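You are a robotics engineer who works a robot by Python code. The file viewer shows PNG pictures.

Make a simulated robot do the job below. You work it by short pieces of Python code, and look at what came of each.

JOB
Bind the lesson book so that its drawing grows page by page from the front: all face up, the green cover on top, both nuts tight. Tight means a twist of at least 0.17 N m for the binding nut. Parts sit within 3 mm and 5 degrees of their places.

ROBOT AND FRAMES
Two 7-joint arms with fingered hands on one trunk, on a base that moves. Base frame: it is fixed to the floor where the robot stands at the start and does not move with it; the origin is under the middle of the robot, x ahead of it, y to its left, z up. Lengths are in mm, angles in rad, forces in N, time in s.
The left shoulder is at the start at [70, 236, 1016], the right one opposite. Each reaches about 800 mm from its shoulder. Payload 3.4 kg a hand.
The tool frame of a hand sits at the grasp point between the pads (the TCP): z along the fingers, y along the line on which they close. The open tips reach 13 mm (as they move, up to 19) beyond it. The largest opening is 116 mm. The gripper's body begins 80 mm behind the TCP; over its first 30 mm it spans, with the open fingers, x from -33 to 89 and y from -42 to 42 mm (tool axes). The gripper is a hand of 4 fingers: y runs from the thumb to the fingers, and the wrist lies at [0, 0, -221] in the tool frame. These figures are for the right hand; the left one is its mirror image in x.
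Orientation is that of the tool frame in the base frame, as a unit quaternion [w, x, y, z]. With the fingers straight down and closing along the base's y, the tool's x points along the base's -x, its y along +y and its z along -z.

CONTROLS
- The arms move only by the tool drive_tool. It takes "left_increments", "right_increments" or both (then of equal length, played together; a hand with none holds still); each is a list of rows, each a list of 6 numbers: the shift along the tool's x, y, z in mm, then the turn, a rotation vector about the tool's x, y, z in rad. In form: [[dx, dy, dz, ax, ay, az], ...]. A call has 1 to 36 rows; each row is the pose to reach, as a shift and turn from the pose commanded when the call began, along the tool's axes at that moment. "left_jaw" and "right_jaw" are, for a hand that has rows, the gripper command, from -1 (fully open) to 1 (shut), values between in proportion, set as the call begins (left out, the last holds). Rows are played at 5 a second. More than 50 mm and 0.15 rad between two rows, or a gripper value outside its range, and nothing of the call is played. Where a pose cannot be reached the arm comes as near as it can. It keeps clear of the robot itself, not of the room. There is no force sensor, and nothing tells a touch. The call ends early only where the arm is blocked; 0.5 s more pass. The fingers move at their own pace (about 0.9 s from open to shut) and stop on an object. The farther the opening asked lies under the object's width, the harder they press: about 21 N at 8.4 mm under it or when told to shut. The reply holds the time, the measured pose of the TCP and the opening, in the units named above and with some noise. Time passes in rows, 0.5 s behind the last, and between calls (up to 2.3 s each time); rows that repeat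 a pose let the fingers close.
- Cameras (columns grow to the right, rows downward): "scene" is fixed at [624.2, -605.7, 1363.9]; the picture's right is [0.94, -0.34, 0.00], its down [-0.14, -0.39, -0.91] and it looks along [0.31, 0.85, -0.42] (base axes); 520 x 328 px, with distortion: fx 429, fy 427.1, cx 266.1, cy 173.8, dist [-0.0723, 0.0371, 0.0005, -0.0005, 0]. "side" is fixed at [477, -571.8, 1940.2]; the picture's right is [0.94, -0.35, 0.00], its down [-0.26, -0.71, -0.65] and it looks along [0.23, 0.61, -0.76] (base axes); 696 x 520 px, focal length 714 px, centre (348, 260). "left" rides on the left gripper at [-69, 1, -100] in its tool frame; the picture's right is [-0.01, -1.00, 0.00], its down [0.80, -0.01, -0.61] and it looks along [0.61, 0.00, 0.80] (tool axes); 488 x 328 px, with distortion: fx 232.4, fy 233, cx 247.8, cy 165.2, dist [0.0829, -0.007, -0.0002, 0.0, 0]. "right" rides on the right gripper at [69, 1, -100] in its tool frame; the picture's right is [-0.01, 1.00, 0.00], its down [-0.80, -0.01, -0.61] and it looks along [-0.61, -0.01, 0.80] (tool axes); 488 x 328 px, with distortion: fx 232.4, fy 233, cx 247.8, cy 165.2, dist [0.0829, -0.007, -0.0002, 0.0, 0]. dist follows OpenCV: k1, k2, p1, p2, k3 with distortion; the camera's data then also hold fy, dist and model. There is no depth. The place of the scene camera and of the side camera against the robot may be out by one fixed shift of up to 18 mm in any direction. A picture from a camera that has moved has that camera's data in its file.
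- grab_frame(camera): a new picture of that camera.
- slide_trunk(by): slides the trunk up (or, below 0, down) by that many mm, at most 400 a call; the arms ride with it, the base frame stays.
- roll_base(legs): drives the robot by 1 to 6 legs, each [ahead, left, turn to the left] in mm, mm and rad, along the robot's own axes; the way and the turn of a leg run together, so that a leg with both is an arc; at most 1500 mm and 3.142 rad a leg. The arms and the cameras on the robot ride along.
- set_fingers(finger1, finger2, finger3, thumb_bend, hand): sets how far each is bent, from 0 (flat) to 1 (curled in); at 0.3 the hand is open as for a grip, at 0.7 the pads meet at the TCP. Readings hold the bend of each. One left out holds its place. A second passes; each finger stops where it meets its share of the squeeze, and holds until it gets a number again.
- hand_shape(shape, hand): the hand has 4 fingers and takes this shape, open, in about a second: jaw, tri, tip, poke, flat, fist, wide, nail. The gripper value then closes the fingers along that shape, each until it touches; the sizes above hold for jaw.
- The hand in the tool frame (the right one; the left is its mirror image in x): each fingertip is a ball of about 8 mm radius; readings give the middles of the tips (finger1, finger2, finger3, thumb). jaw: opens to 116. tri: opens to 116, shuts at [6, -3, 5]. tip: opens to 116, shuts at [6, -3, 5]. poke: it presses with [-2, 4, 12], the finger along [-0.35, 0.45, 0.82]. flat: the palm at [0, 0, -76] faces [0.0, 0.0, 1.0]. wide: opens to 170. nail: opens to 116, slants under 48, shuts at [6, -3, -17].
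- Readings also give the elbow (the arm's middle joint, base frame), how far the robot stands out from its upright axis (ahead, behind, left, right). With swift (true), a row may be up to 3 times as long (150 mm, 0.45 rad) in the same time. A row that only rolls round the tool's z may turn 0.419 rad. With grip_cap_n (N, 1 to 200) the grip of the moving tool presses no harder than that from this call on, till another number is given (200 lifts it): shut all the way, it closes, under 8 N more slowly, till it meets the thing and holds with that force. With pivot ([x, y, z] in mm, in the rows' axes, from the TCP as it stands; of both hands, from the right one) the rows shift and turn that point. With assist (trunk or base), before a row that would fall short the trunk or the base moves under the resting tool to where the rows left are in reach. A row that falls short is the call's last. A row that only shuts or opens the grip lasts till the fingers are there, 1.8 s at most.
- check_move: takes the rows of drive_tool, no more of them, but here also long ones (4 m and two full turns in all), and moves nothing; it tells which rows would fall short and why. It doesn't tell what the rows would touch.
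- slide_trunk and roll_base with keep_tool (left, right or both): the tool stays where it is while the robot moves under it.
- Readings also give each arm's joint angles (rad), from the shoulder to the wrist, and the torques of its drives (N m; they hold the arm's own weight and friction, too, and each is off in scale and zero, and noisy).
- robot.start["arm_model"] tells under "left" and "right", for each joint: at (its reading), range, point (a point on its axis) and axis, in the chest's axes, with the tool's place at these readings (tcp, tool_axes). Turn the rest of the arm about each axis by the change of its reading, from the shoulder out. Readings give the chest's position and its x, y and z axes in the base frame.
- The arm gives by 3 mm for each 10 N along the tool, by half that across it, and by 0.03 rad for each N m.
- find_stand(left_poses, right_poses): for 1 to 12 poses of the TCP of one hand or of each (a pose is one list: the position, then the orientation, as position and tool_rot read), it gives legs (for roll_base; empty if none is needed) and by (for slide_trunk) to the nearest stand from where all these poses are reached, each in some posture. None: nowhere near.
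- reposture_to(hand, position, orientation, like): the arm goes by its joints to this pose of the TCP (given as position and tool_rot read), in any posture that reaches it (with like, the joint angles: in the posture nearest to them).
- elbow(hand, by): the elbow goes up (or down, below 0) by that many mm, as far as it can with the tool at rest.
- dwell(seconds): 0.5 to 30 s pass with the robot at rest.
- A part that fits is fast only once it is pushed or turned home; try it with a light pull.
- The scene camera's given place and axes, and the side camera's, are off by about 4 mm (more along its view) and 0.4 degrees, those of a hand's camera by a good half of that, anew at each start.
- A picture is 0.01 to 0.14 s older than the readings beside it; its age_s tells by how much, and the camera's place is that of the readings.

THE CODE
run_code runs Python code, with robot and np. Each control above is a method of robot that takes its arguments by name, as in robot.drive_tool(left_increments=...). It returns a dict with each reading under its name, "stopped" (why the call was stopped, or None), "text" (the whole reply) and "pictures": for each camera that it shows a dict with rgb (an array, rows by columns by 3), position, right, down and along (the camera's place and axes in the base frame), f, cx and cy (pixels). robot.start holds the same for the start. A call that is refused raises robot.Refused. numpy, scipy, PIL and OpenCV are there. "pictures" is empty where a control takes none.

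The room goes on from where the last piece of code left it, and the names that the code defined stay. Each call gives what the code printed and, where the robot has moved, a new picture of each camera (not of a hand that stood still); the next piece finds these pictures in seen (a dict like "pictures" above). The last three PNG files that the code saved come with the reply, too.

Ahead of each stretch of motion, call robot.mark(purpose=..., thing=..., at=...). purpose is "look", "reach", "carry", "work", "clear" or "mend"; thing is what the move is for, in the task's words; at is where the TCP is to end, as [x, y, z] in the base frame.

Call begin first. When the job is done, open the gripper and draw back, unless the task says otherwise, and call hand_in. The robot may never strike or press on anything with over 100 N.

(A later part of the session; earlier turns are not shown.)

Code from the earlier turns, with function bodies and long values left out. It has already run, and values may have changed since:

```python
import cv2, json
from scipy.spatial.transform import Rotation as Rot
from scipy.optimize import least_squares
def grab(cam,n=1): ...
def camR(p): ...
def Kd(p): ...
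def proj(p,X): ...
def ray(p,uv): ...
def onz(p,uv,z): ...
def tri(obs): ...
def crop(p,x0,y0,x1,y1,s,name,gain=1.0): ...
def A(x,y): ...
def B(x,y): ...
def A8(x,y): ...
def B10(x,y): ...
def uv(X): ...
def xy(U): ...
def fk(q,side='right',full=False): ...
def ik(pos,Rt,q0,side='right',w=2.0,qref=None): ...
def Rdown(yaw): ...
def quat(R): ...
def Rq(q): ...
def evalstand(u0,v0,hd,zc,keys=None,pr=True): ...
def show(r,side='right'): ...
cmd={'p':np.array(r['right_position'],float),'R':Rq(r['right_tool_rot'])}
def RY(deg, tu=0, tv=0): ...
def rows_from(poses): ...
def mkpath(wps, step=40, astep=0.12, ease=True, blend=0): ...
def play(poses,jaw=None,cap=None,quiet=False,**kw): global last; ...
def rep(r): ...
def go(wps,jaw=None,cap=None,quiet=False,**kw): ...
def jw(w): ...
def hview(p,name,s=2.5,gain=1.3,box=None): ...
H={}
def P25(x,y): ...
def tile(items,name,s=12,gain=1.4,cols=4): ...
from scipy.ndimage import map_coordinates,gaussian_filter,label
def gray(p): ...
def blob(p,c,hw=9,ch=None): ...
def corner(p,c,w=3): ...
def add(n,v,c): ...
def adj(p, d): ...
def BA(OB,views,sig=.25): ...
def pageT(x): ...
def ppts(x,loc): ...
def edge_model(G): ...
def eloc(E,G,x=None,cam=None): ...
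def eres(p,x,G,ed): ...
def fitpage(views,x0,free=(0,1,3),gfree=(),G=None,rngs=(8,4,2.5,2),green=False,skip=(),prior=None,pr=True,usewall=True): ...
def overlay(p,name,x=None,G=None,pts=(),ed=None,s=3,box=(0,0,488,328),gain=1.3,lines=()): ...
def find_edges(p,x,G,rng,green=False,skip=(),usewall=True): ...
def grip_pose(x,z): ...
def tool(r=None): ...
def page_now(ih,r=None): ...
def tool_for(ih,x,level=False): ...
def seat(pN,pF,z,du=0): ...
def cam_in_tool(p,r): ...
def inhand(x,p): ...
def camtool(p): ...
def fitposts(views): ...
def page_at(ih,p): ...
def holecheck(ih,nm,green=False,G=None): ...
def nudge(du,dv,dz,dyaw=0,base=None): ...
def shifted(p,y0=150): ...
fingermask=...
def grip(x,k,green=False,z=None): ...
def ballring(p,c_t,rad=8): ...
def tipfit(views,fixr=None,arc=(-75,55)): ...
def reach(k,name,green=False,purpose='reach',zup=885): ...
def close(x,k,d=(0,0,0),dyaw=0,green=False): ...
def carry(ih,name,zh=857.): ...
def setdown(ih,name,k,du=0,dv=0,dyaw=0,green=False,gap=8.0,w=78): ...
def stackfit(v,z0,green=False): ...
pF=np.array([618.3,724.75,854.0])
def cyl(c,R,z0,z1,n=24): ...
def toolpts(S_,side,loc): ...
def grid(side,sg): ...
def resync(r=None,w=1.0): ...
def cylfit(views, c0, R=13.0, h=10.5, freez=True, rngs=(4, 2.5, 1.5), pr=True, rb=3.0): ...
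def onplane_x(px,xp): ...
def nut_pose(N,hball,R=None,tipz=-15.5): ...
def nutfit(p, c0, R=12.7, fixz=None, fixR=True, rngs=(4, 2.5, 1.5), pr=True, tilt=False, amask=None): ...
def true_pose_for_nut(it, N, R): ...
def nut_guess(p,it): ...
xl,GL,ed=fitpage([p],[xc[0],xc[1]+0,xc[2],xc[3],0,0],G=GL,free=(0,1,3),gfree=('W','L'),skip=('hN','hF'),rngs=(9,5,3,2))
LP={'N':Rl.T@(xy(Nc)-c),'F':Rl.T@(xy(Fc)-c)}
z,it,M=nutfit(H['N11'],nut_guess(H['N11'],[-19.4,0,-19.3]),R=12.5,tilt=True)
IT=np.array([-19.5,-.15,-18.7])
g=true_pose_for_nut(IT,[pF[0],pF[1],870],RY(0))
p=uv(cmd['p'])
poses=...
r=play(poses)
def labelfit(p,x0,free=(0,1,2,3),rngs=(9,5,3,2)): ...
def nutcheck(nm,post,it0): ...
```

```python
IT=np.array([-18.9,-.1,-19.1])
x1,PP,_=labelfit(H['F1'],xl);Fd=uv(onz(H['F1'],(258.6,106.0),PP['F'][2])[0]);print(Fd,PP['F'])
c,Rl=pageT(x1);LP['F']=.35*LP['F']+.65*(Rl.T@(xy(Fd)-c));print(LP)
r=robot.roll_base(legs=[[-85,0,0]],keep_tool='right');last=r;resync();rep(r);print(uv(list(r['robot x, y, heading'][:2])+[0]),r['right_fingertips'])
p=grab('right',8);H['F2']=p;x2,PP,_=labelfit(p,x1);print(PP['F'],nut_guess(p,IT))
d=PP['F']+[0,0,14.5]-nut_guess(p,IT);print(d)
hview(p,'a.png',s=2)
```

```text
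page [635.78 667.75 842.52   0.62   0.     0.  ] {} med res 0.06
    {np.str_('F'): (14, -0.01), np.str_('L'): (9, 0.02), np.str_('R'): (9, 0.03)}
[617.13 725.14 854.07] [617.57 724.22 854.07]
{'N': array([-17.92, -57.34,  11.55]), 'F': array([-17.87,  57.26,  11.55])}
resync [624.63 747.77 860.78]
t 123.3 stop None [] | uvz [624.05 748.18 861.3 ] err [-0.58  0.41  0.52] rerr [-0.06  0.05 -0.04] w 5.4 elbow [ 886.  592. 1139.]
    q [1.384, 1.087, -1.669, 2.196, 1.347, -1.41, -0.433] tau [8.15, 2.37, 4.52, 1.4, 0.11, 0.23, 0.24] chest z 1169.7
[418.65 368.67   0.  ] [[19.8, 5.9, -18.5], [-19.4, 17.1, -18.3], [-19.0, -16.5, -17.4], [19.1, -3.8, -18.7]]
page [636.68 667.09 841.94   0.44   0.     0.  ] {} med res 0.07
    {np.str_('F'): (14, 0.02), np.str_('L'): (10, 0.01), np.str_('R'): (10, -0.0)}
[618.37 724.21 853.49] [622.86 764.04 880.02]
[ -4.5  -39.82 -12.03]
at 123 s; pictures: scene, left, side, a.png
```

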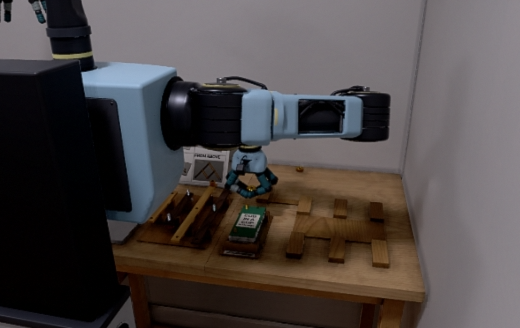

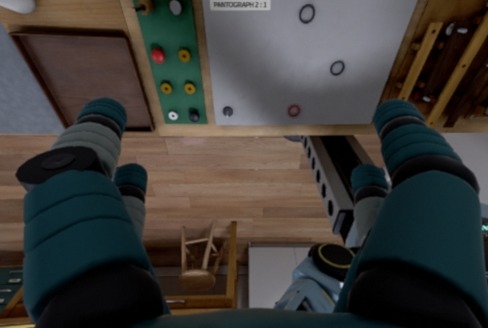

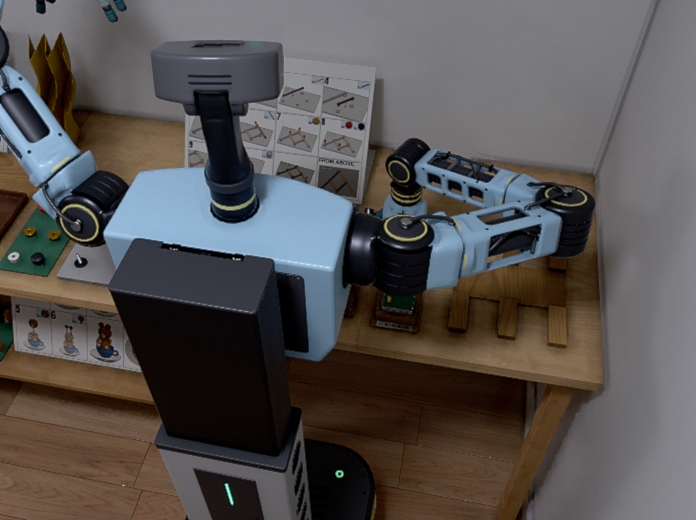

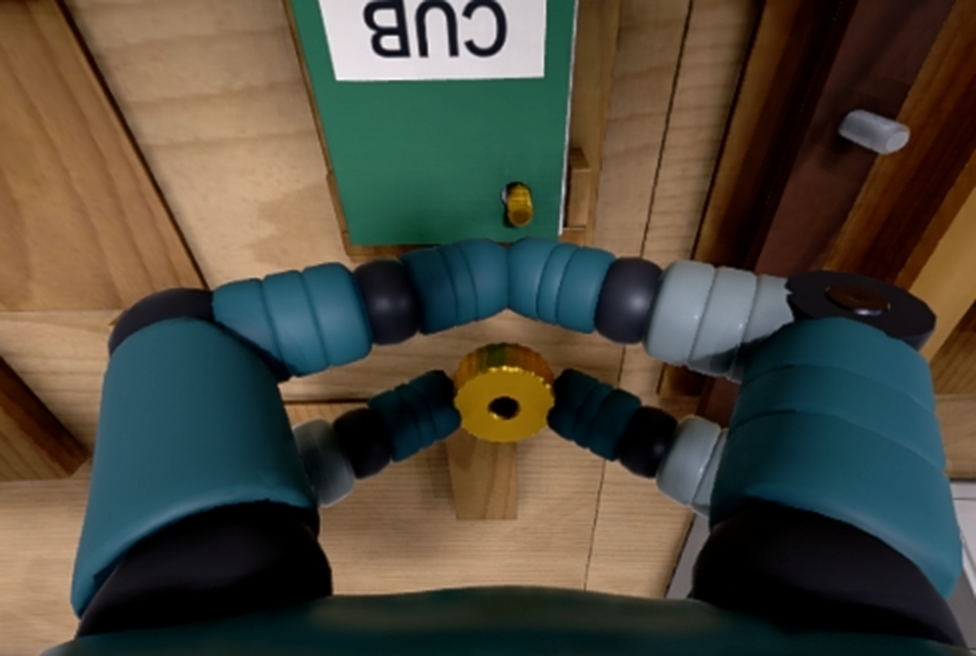

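```python
d=PP['F']+[0,0,13.5]-nut_guess(p,IT)
r=play([nudge(d[0]*a,d[1]*a,d[2]*b) for a,b in ((.25,.05),(.62,.25),(.9,.55),(1,.8),(1,1))])
z,it,x,PP=nutcheck('F3','F',IT)
```

```text
t 124.8 stop None ["right joints allow a turn about the tool's z of: [3.316, -2.618]"] | uvz [620.04 707.24 848.2 ] err [-0.1  -0.71  0.44] rerr [-0.01 -0.11 -0.04] w 5.4 elbow [ 892.  579. 1131.]
    q [1.332, 1.138, -1.698, 2.327, 1.258, -1.393, -0.337] tau [6.29, 1.73, 3.56, 1.33, 0.15, 0.31, 0.15] chest z 1169.6
nut [618.3  723.41 866.88  12.5    3.34   3.24  -0.6 ] res 0.18 [('t', 49), ('b', 15)] true tool axes [-16.74  -0.08 -20.06]
page [637.07 666.48 840.73   0.7    0.     0.  ] {} med res 0.06
    {np.str_('F'): (3, -0.07), np.str_('L'): (37, -0.03), np.str_('R'): (42, -0.01)}
post [618.49 723.52 852.28] nut top - post tip [-0.2  -0.11 14.6 ]  with IT: [-0.17  2.05 13.64]
at 125 s; pictures: scene, right, side, a.png, b.png
```

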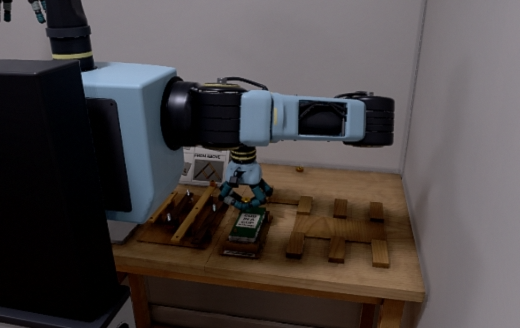

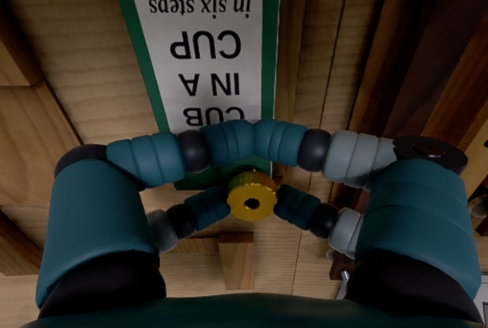

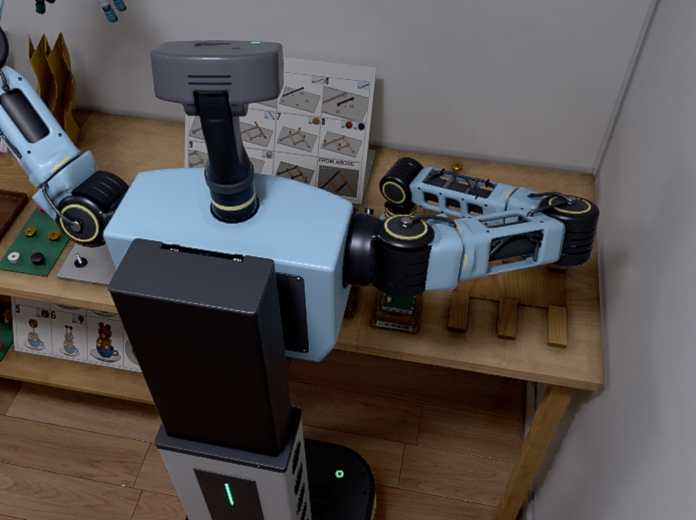

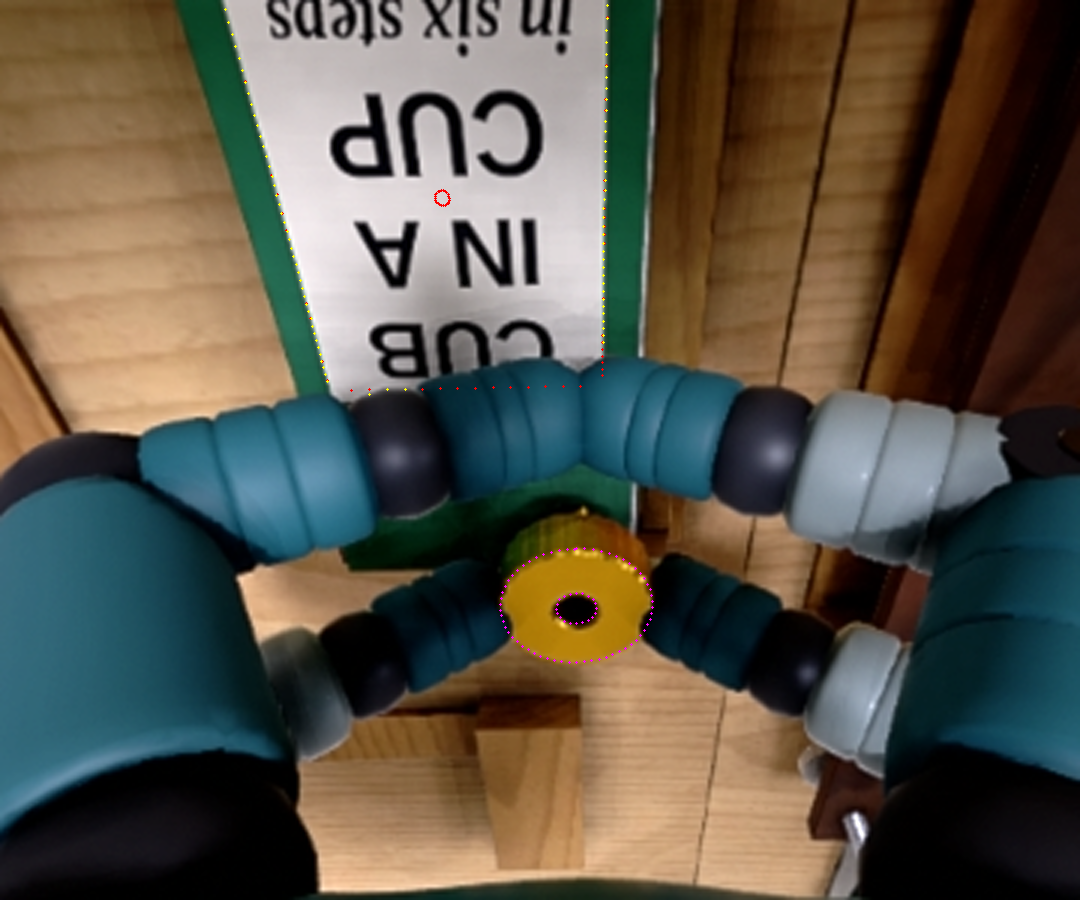

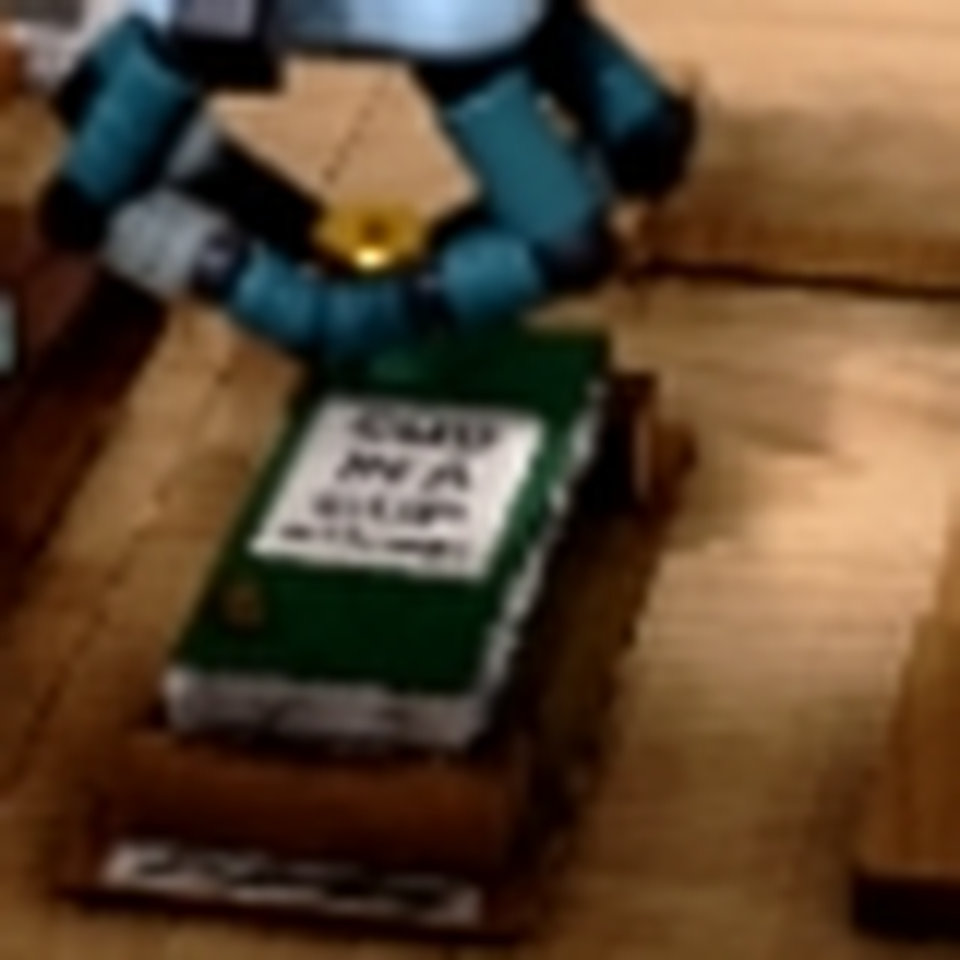

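```python
gx,gy=np.meshgrid(np.arange(-26.5,26.6,.35),np.arange(-34,34.1,.35));GP=np.c_[gx.ravel(),gy.ravel(),0*gx.ravel()]
def rect(p,x,img=None,order=1):
    q=proj(p,ppts(x,GP));img=p['rgbf'][...,0] if img is None else img
    return map_coordinates(img,[q[:,1],q[:,0]],order=order,mode='nearest').reshape(gx.shape),q
def nrm(a,m):
    mf=m.astype(float);g=lambda b,s:gaussian_filter(b*mf,s)/(gaussian_filter(mf,s)+1e-6)
    return g(a,1.5)/(g(a,14)+3)
REF,_=rect(H['cov_set'],xl)
def handmask(p):
    a=p['rgbf'];m=fingermask(p);b=(a[...,2]>a[...,0]*1.08+2)&(a[...,2]>a[...,1]*1.05)&(a.max(2)<110)
    b=cv2.morphologyEx(b.astype(np.uint8),cv2.MORPH_OPEN,np.ones((7,7),np.uint8))
    m=(m|(b>0)).astype(np.uint8);m=cv2.morphologyEx(m,cv2.MORPH_CLOSE,np.ones((15,15),np.uint8));return cv2.dilate(m,np.ones((5,5),np.uint8))>0
def textfit(p,x0,free=(0,1,2,3),pr=True):
    x=np.array(x0,float);hm=handmask(p).astype(float);free=list(free)
    for sm in (6,2,0):
        a,q=rect(p,x);mk,_=rect(p,x,hm)
        m=(mk<.1)&((q[:,0]>4)&(q[:,0]<483)&(q[:,1]>4)&(q[:,1]<288)).reshape(gx.shape)
        R0=nrm(REF,m);R0=gaussian_filter(R0,sm) if sm else R0
        def f(z):
            xx=x.copy();xx[free]=z;b=nrm(rect(p,xx)[0],m);b=gaussian_filter(b,sm) if sm else b
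            return (b-R0)[m][::3]
        s=least_squares(f,x[free],loss='soft_l1',f_scale=.1,diff_step=None,x_scale=1.,max_nfev=25);x[free]=s.x
    c,Rl=pageT(x);PP={k:uv(c+Rl@v) for k,v in LP.items()}
    if pr:print('text fit',x,'res %.3f'%np.median(abs(s.fun)),'seen %.2f'%m.mean())
    return x,PP
x,PP=textfit(H['F3'],x);print('nut top - post tip',nut_guess(H['F3'],IT)-PP['F'])
for v in ('F1','F2'):
    xx,P2=textfit(H[v],xl);print(v,P2['F'],proj(H[v],xy(P2['F'])))
tile([(H['F2'],(259,104),12)],'a.png',s=20,gain=1.8)
```

```text
text fit [637.04 668.75 840.78   0.78   0.     0.  ] res 0.045 seen 0.67
nut top - post tip [-0.06 -0.19 13.58]
text fit [635.84 667.82 842.26   0.78   0.     0.  ] res 0.054 seen 0.23
F1 [617.19 724.83 853.82] [[258.48 105.18]]
text fit [636.76 667.18 842.01   0.68   0.     0.  ] res 0.052 seen 0.24
F2 [618.21 724.22 853.57] [[260.01 107.03]]
tile origin 247 92 scale 20.0
at 125 s; pictures: a.png
```

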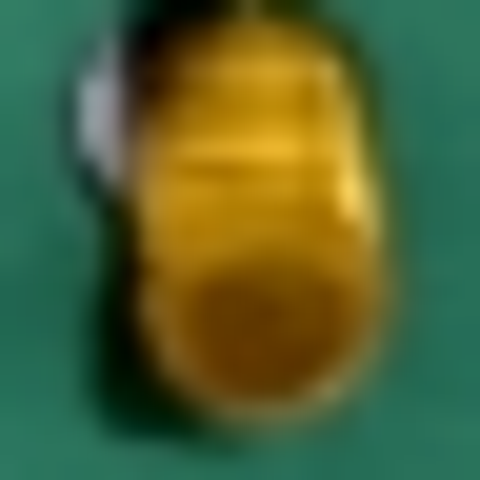

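```python
LP['F'][1]+=.5
def look(nm,post,x0,it0=None,held=True,nut0=None):
    p=grab('right',8);H[nm]=p;x,PP=textfit(p,x0)
    g=nut_guess(p,IT) if nut0 is None else nut0
    z,it,M=nutfit(p,g,R=12.6,tilt=True)
    print('bore px',blob(p,proj(p,xy(g))[0],8,ch=1)[0],'| nut(IT) - tip',nut_guess(p,IT)-PP[post],'| nut(fit) - tip',z[:3]-PP[post])
    overlay(p,'a.png',pts=list(M[0])+list(M[1])+[xy(PP[post])],s=4,box=(110,60,390,280),gain=1.8)
    return x,PP,z
r=play([nudge(0,.4,d) for d in (-2,-4,-5.5,-7)]);print(r['right_fingertips'])
x,PP,z=look('F4','F',x)
```

```text
t 125.6 stop None ["right joints allow a turn about the tool's z of: [3.316, -2.618]"] | uvz [619.54 707.28 842.6 ] err [-0.6  -1.07  1.84] rerr [ 0.04 -0.01 -0.04] w 5.4 elbow [ 890.  580. 1131.]
    q [1.321, 1.133, -1.705, 2.32, 1.244, -1.382, -0.337] tau [6.41, 1.76, 3.24, 1.97, 0.19, 0.35, 0.24] chest z 1169.7
[[19.8, 5.9, -18.5], [-19.4, 17.1, -18.3], [-19.4, -17.2, -19.5], [19.1, -3.8, -18.7]]
text fit [637.5  667.66 842.39   0.63   0.     0.  ] res 0.044 seen 0.64
nut [618.6  722.27 863.2   12.6    3.5    4.74  -0.15] res 0.12 [('t', 52), ('b', 17)] true tool axes [-16.95  -0.05 -20.11]
bore px [252.03 203.5 ] | nut(IT) - tip [-0.34 -1.    8.25] | nut(fit) - tip [-0.4  -2.95  9.26]
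at 126 s; pictures: scene, right, side, a.png
```

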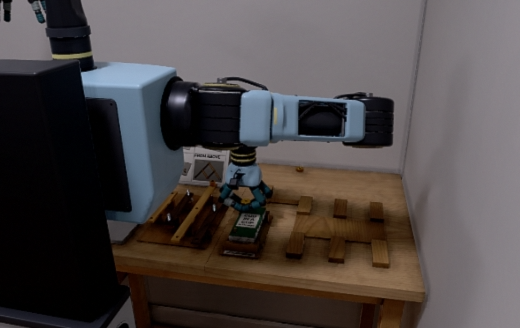

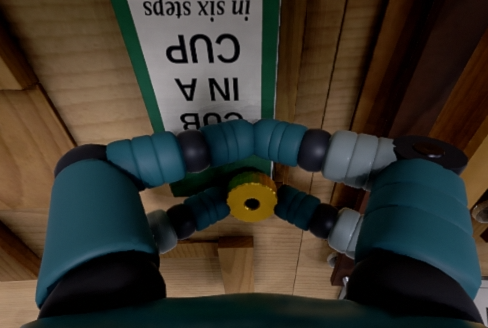

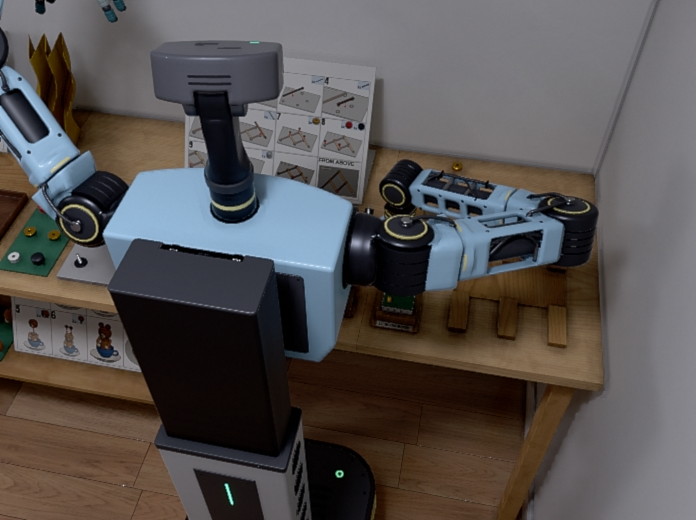

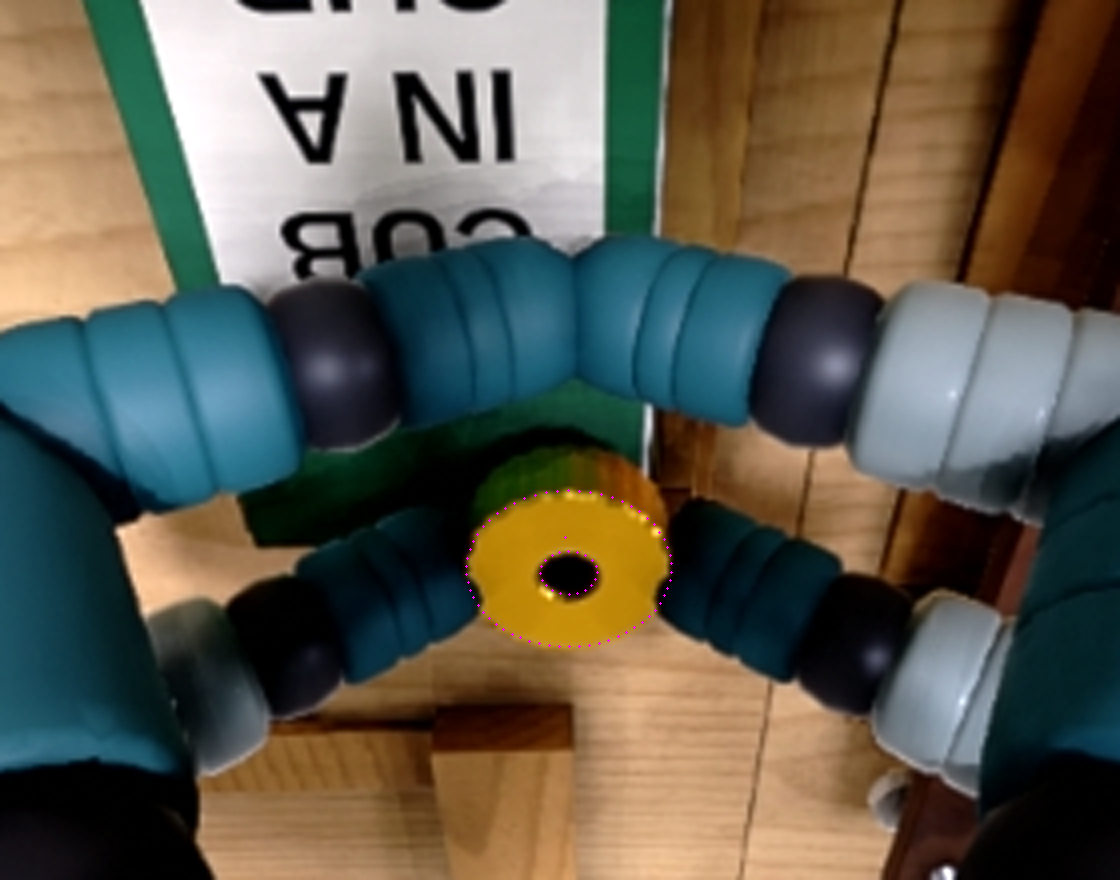

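```python
r=play([nudge(.2,.7,d) for d in (-1,-2.5)]);print(r['right_fingertips'])
x,PP,z=look('F5','F',x)
tile([(H[v],(252,200),32) for v in ('F3','F4','F5')],'b.png',s=7,gain=1.8,cols=3)
```

```text
t 126.8 stop None ["right joints allow a turn about the tool's z of: [3.316, -2.618]"] | uvz [619.27 707.7  841.1 ] err [-1.06 -1.35  2.84] rerr [ 0.14 -0.06  0.06] w 5.5 elbow [ 889.  579. 1128.]
    q [1.316, 1.136, -1.709, 2.318, 1.236, -1.375, -0.34] tau [5.83, 2.34, 2.74, 1.12, 0.17, -0.04, 0.21] chest z 1169.1
[[19.8, 5.9, -18.5], [-19.0, 17.2, -19.3], [-19.3, -16.6, -18.9], [19.1, -3.8, -18.7]]
text fit [636.26 668.1  842.95   0.76   0.     0.  ] res 0.048 seen 0.62
nut [617.56 718.88 862.76  12.6    3.51  17.83  -1.68] res 0.2 [('t', 54), ('b', 15)] true tool axes [-13.11   0.07 -21.66]
bore px [251.65 198.86] | nut(IT) - tip [ 0.1  -0.95  5.69] | nut(fit) - tip [-0.06 -6.73  8.25]
tile origin 220 168 scale 7.0
tile origin 220 168 scale 7.0
tile origin 220 168 scale 7.0
at 127 s; pictures: scene, side, a.png, b.png
```

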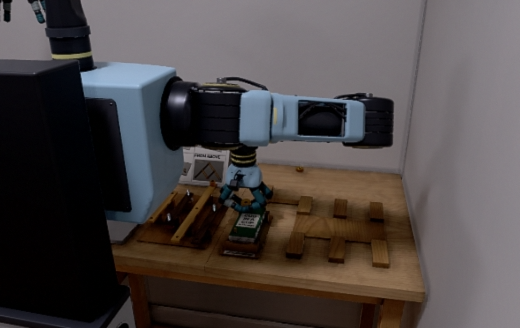

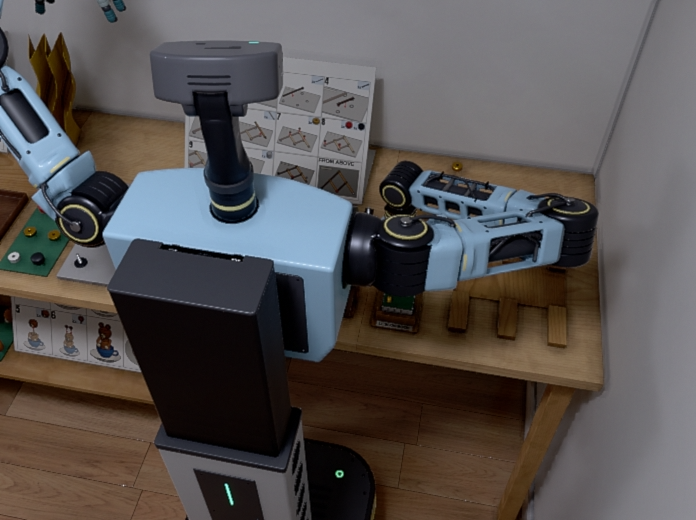

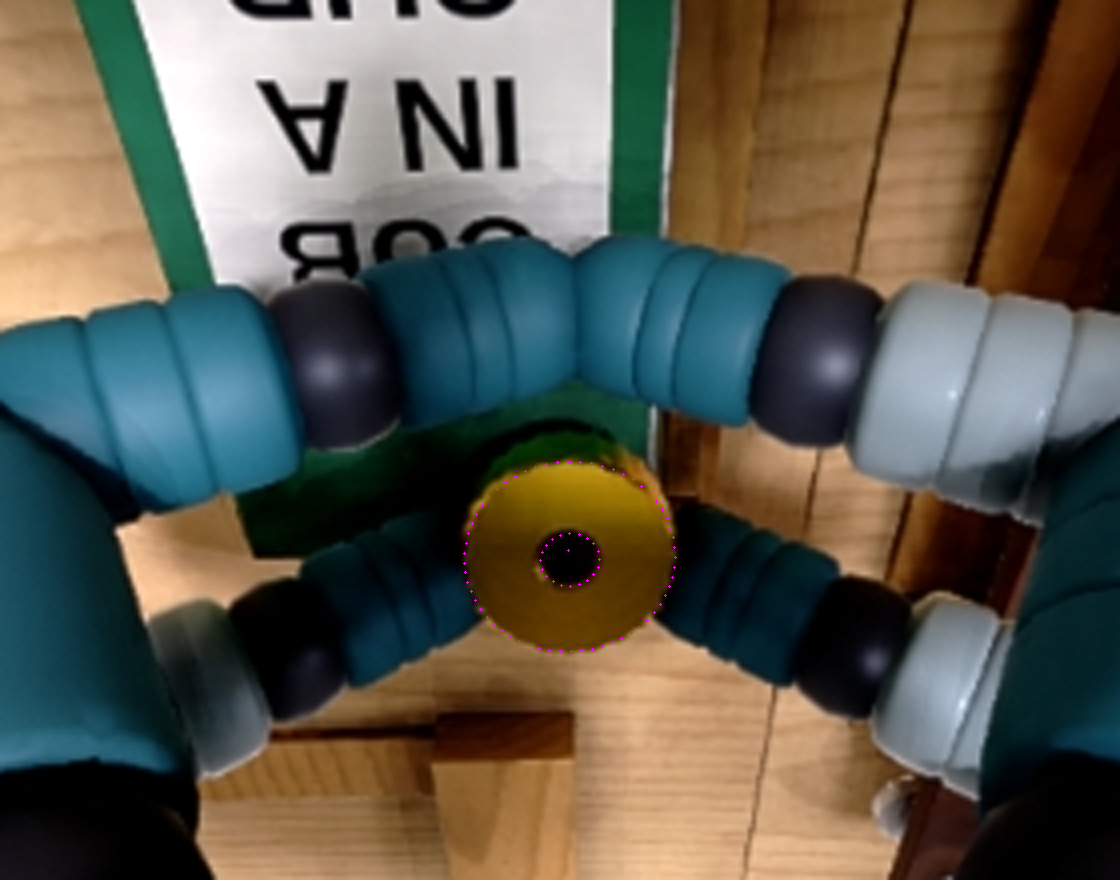

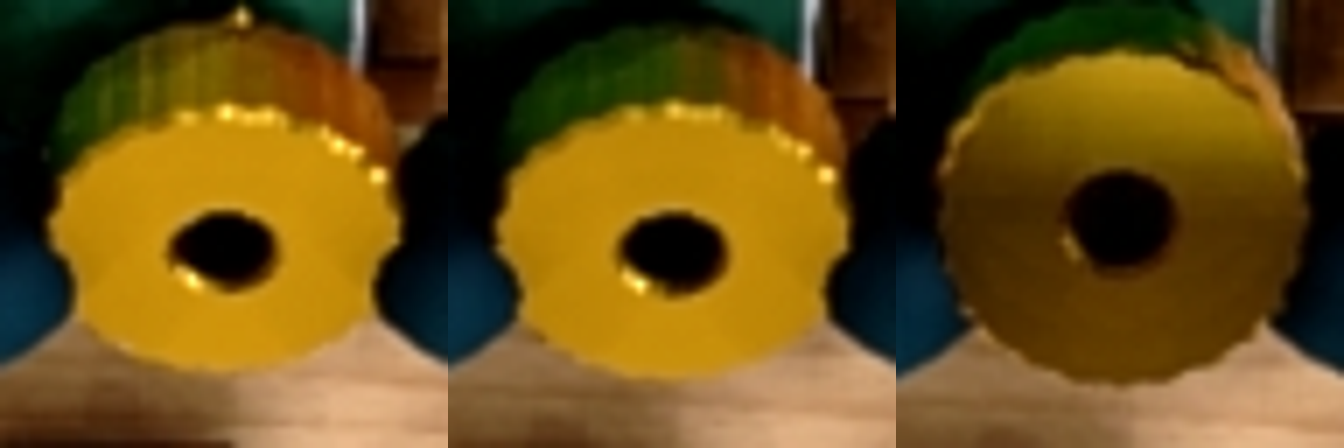

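```python
robot.mark(purpose='mend',thing='the first nut on the far post',at=[float(a) for a in nudge(0,2.2,.5)[0]])
r=play([nudge(0,1.0,.5),nudge(0,2.2,.5)]);print(r['right_fingertips'])
def look(nm,post,x0,g=None,tl=0):
    p=grab('right',8);H[nm]=p;x,PP=textfit(p,x0)
    g0=nut_guess(p,IT) if g is None else g
    b=blob(p,proj(p,xy(g0))[0],9,ch=1)[0];b=blob(p,b,9,ch=1)[0];g0=uv(onz(p,b,g0[2])[0])
    z,it,M=nutfit(p,g0,R=12.55,tilt=True,rngs=(5,4,2.5,1.5))
    n=Rot.from_rotvec(np.radians([z[5],z[6],0])).apply([0,0,1.])
    print('bore px',b,'| pinch - tip',nut_guess(p,[-19,0,-18])-PP[post],'| nut top - tip',z[:3]-PP[post],'| bottom - tip',z[:3]-10*n-PP[post])
    overlay(p,'a.png',pts=list(M[0])+list(M[1])+[xy(PP[post])],s=4,box=(110,60,390,280),gain=1.8)
    return x,PP,z
x,PP,z=look('F6','F',x)
```

```text
t 127.6 stop None ["right joints allow a turn about the tool's z of: [3.316, -2.618]"] | uvz [619.7  708.91 839.2 ] err [-0.64 -2.34  0.44] rerr [ 0.04 -0.01 -0.04] w 5.4 elbow [ 889.  585. 1130.]
    q [1.316, 1.129, -1.707, 2.309, 1.239, -1.377, -0.342] tau [7.17, 1.85, 3.6, 1.23, 0.26, 0.2, 0.29] chest z 1169.1
[[19.8, 5.9, -18.5], [-19.0, 17.2, -19.3], [-19.3, -16.6, -18.9], [19.1, -3.8, -18.7]]
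text fit [636.62 669.17 841.85   0.68   0.     0.  ] res 0.048 seen 0.62
nut [617.8  721.93 862.55  12.55   3.62  10.64  -0.5 ] res 0.16 [('t', 52), ('b', 19)] true tool axes [-13.05   0.06 -22.47]
bore px [251.94 201.1 ] | pinch - tip [-0.17  1.17  4.67] | nut top - tip [-0.25 -4.78  9.14] | bottom - tip [-0.17 -2.93 -0.68]
at 128 s; pictures: scene, side, a.png
```

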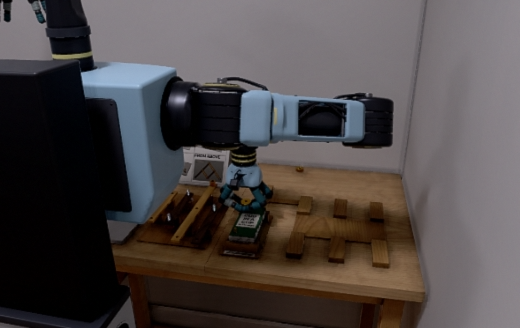

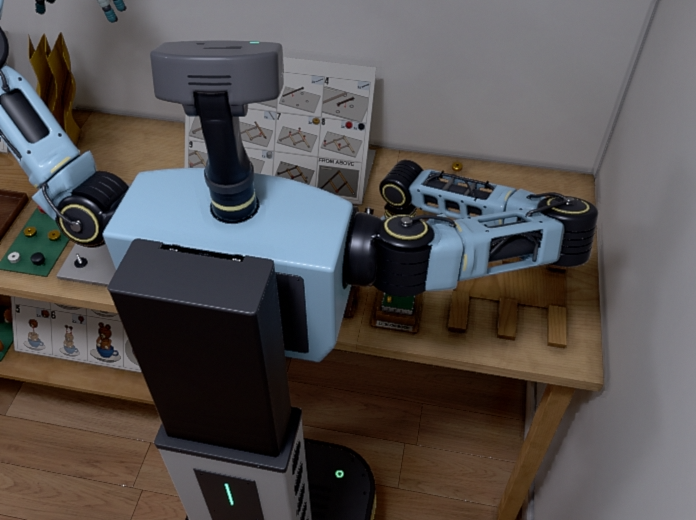

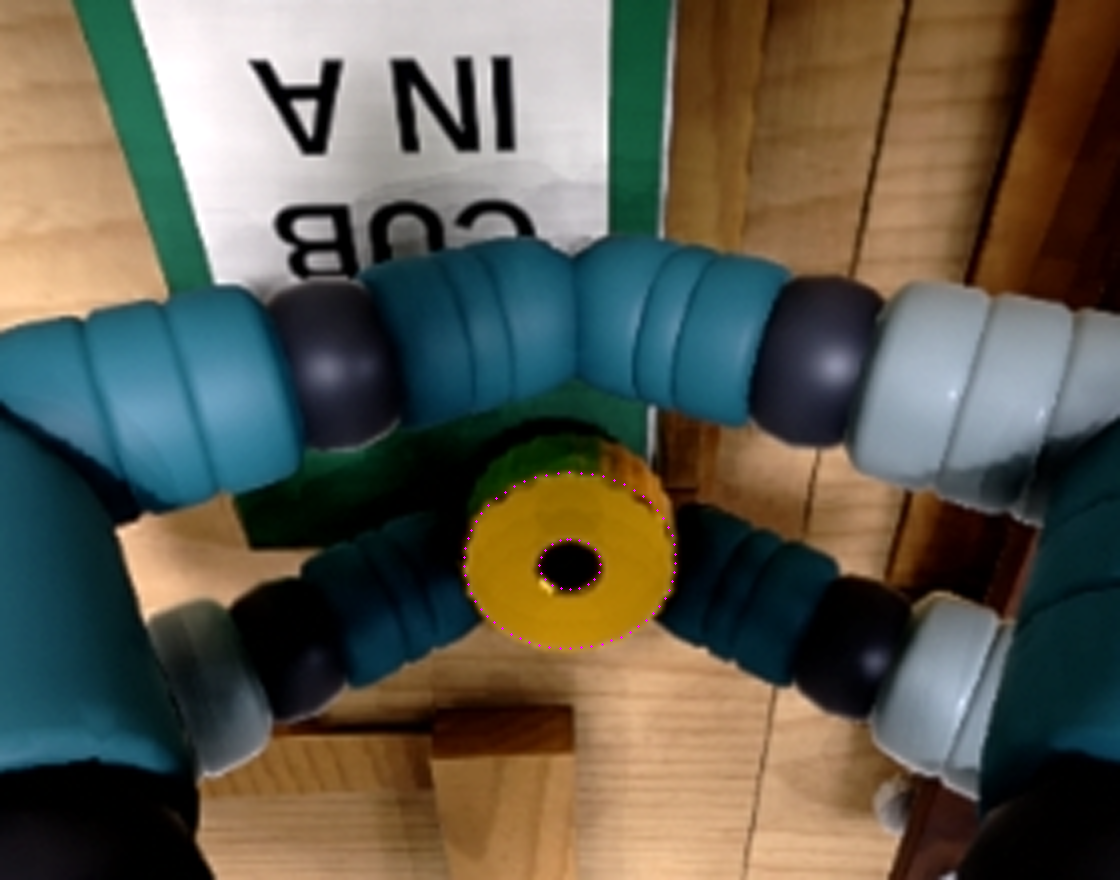

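```python
r=play([nudge(0,.9,0),nudge(0,1.8,0)]);print(r['right_fingertips'])
x,PP,z=look('F7','F',x)
tile([(H[v],(252,200),32) for v in ('F4','F6','F7')],'b.png',s=7,gain=2.2,cols=3)
```

```text
t 128.6 stop None ["right joints allow a turn about the tool's z of: [3.316, -2.618]"] | uvz [620.06 711.73 838.7 ] err [-0.28 -1.32 -0.06] rerr [ 0.04 -0.01 -0.04] w 5.2 elbow [ 890.  583. 1130.]
    q [1.316, 1.122, -1.705, 2.297, 1.243, -1.375, -0.347] tau [6.89, 2.02, 4.12, 0.97, 0.19, 0.33, 0.22] chest z 1169.1
[[19.8, 5.9, -18.5], [-18.8, 15.3, -19.2], [-19.3, -16.6, -18.9], [19.1, -3.8, -18.7]]
text fit [635.64 668.07 842.18   0.6    0.     0.  ] res 0.048 seen 0.62
nut [617.04 724.36 862.53  12.55   3.44   2.69   0.7 ] res 0.16 [('t', 60), ('b', 15)] true tool axes [-13.95  -0.21 -23.  ]
bore px [252.16 203.59] | pinch - tip [-0.32  3.77  3.8 ] | nut top - tip [-0.13 -1.28  8.8 ] | bottom - tip [-0.25 -0.81 -1.19]
tile origin 220 168 scale 7.0
tile origin 220 168 scale 7.0
tile origin 220 168 scale 7.0
at 129 s; pictures: scene, side, a.png, b.png
```

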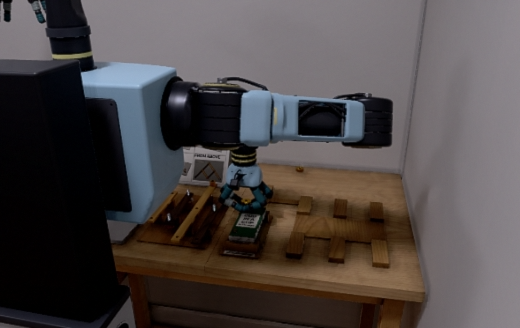

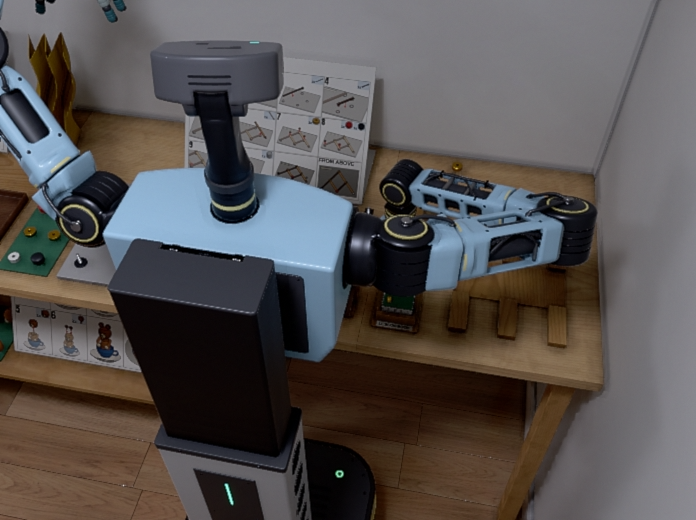

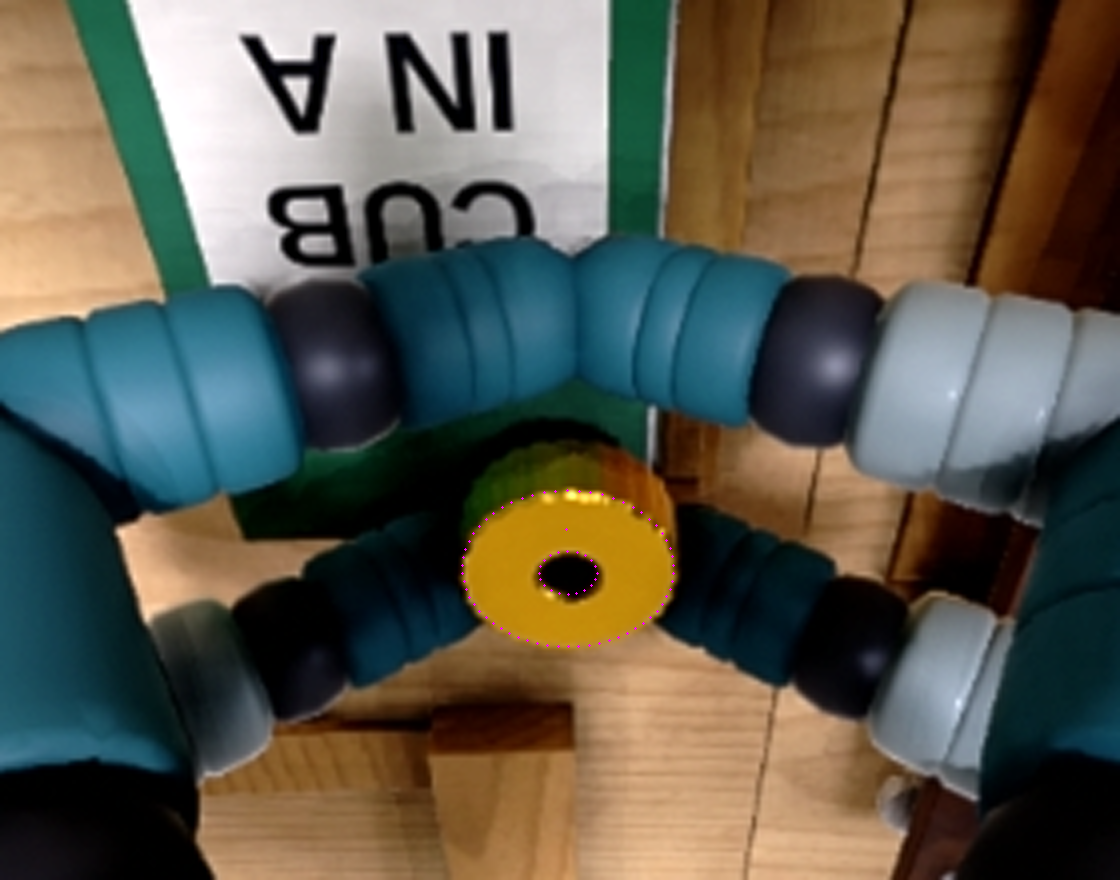

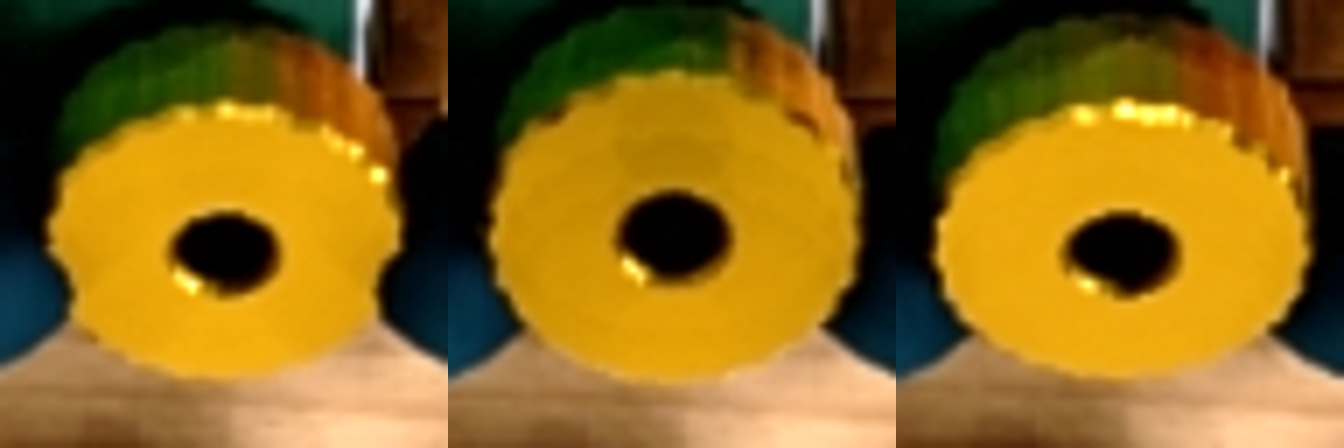

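```python
r=play([nudge(0,0,0),nudge(.2,-2.2,0),nudge(.3,-4.4,0)],jaw=jw(32));print(r['right_fingertips'])
x,PP,z=look('F8','F',x)
tile([(H[v],(252,204),36) for v in ('F7','F8')],'b.png',s=8,gain=2.2,cols=3)
```

```text
t 130.3 stop None ["right joints allow a turn about the tool's z of: [3.316, -2.618]"] | uvz [621.1  707.43 838.4 ] err [ 0.46 -1.22 -0.36] rerr [-0.06  0.05 -0.04] w 32.5 elbow [ 889.  581. 1128.]
    q [1.311, 1.133, -1.709, 2.313, 1.234, -1.374, -0.34] tau [6.51, 2.37, 3.82, 1.85, 0.25, 0.26, 0.23] chest z 1168.4
[[19.7, 23.8, -17.0], [-19.2, 24.1, -17.2], [-19.2, -24.5, -17.0], [18.4, -24.0, -17.6]]
text fit [635.87 667.75 842.93   0.59   0.     0.  ] res 0.055 seen 0.70
nut [618.18 706.08 877.07  12.55   9.42 -26.8    9.12] res 0.1 [('t', 4), ('b', 7)] true tool axes [ -0.03  -0.4  -37.6 ]
bore px [253.12 206.66] | pinch - tip [ 0.42 -0.3   2.96] | nut top - tip [  0.77 -19.24  22.59] | bottom - tip [ -0.76 -23.73  13.79]
tile origin 216 168 scale 8.0
tile origin 216 168 scale 8.0
at 130 s; pictures: scene, right, side, a.png, b.png
```

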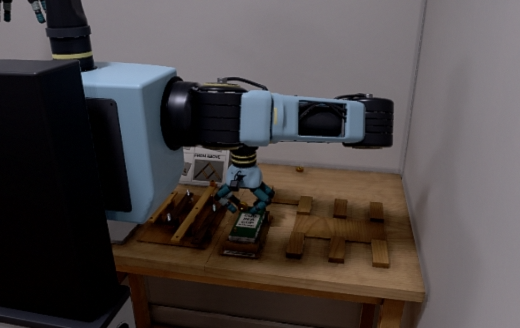

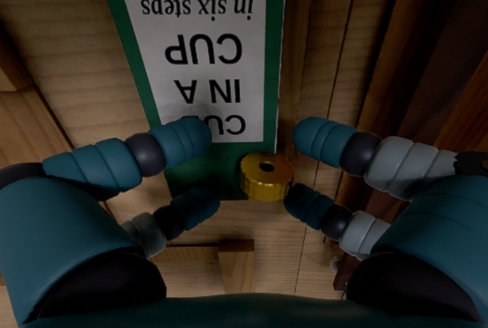

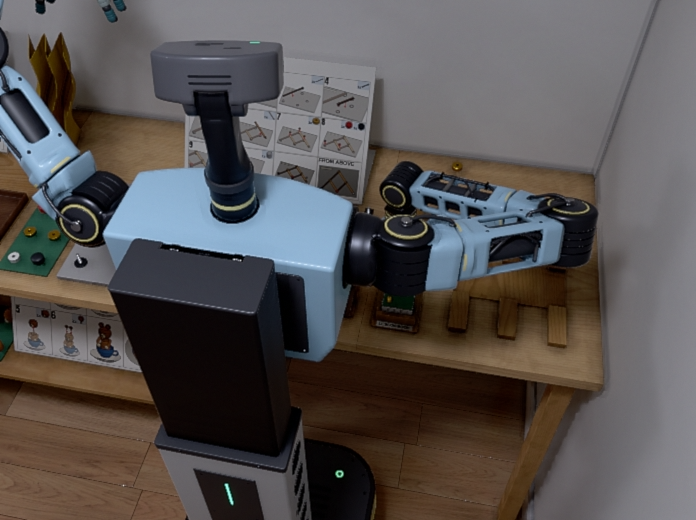

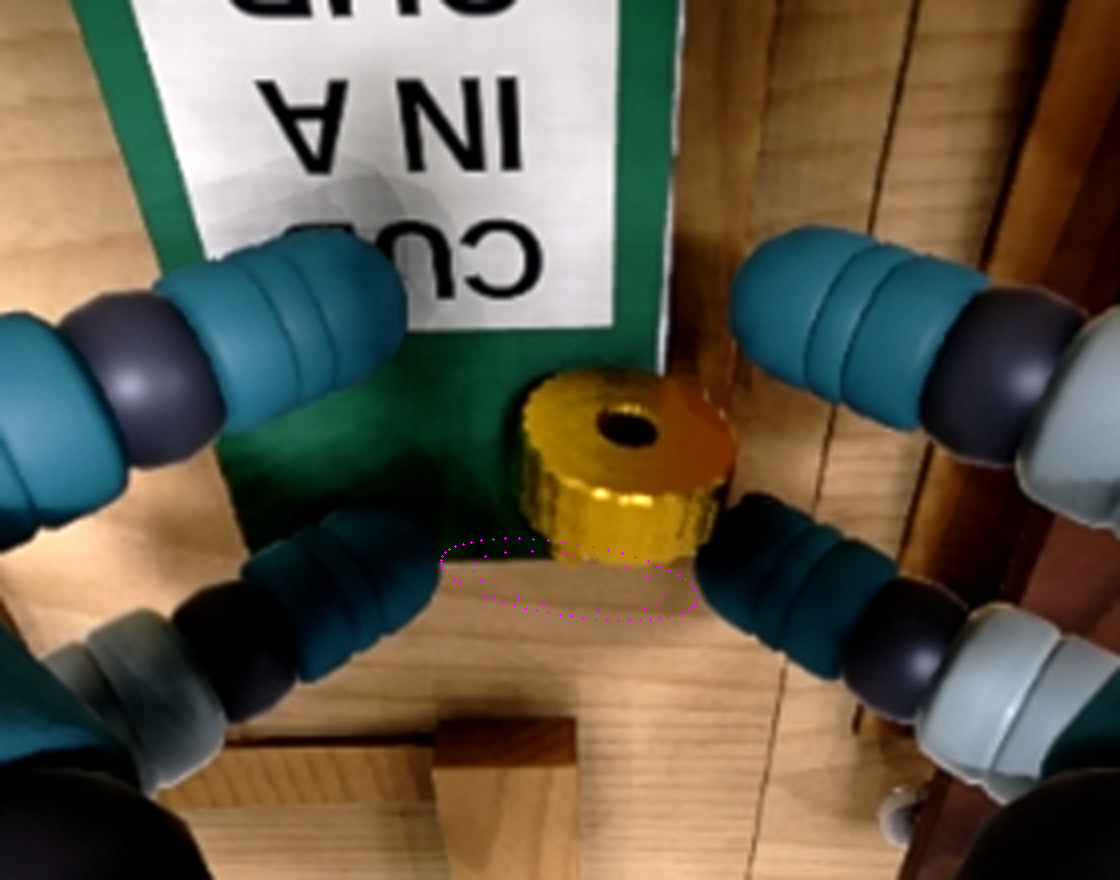

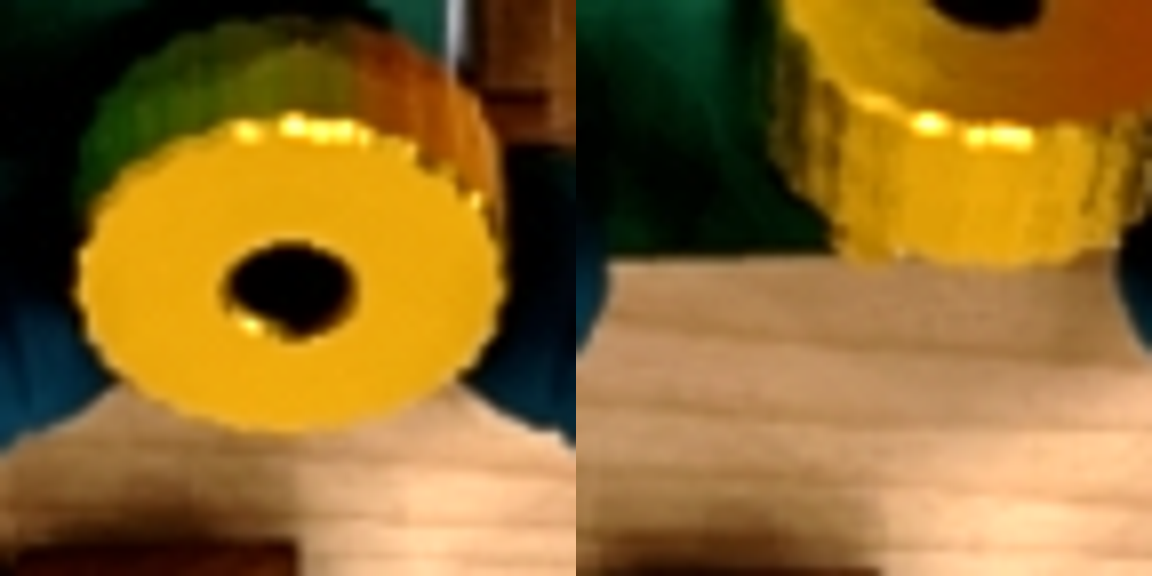

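```python
p=grab('right',10);H['F9']=p;hview(p,'a.png',s=10,box=(210,115,330,230),gain=2.6)
sc=grab('scene',12);crop(sc,225,190,275,240,20,'b.png',2.6)
x,PP=textfit(p,x);print(PP)
print(np.abs(p['rgbf']-H['F8']['rgbf'])[150:205,235:300].mean())
sd=grab('side',8);crop(sd,365,230,445,330,10,'c.png',2)
```

```text
text fit [635.87 667.75 842.93   0.58   0.     0.  ] res 0.055 seen 0.70
{'N': array([618.54, 610.22, 854.48]), 'F': array([617.41, 725.32, 854.48])}
0.3568251748251748
at 130 s; pictures: a.png, b.png, c.png
```

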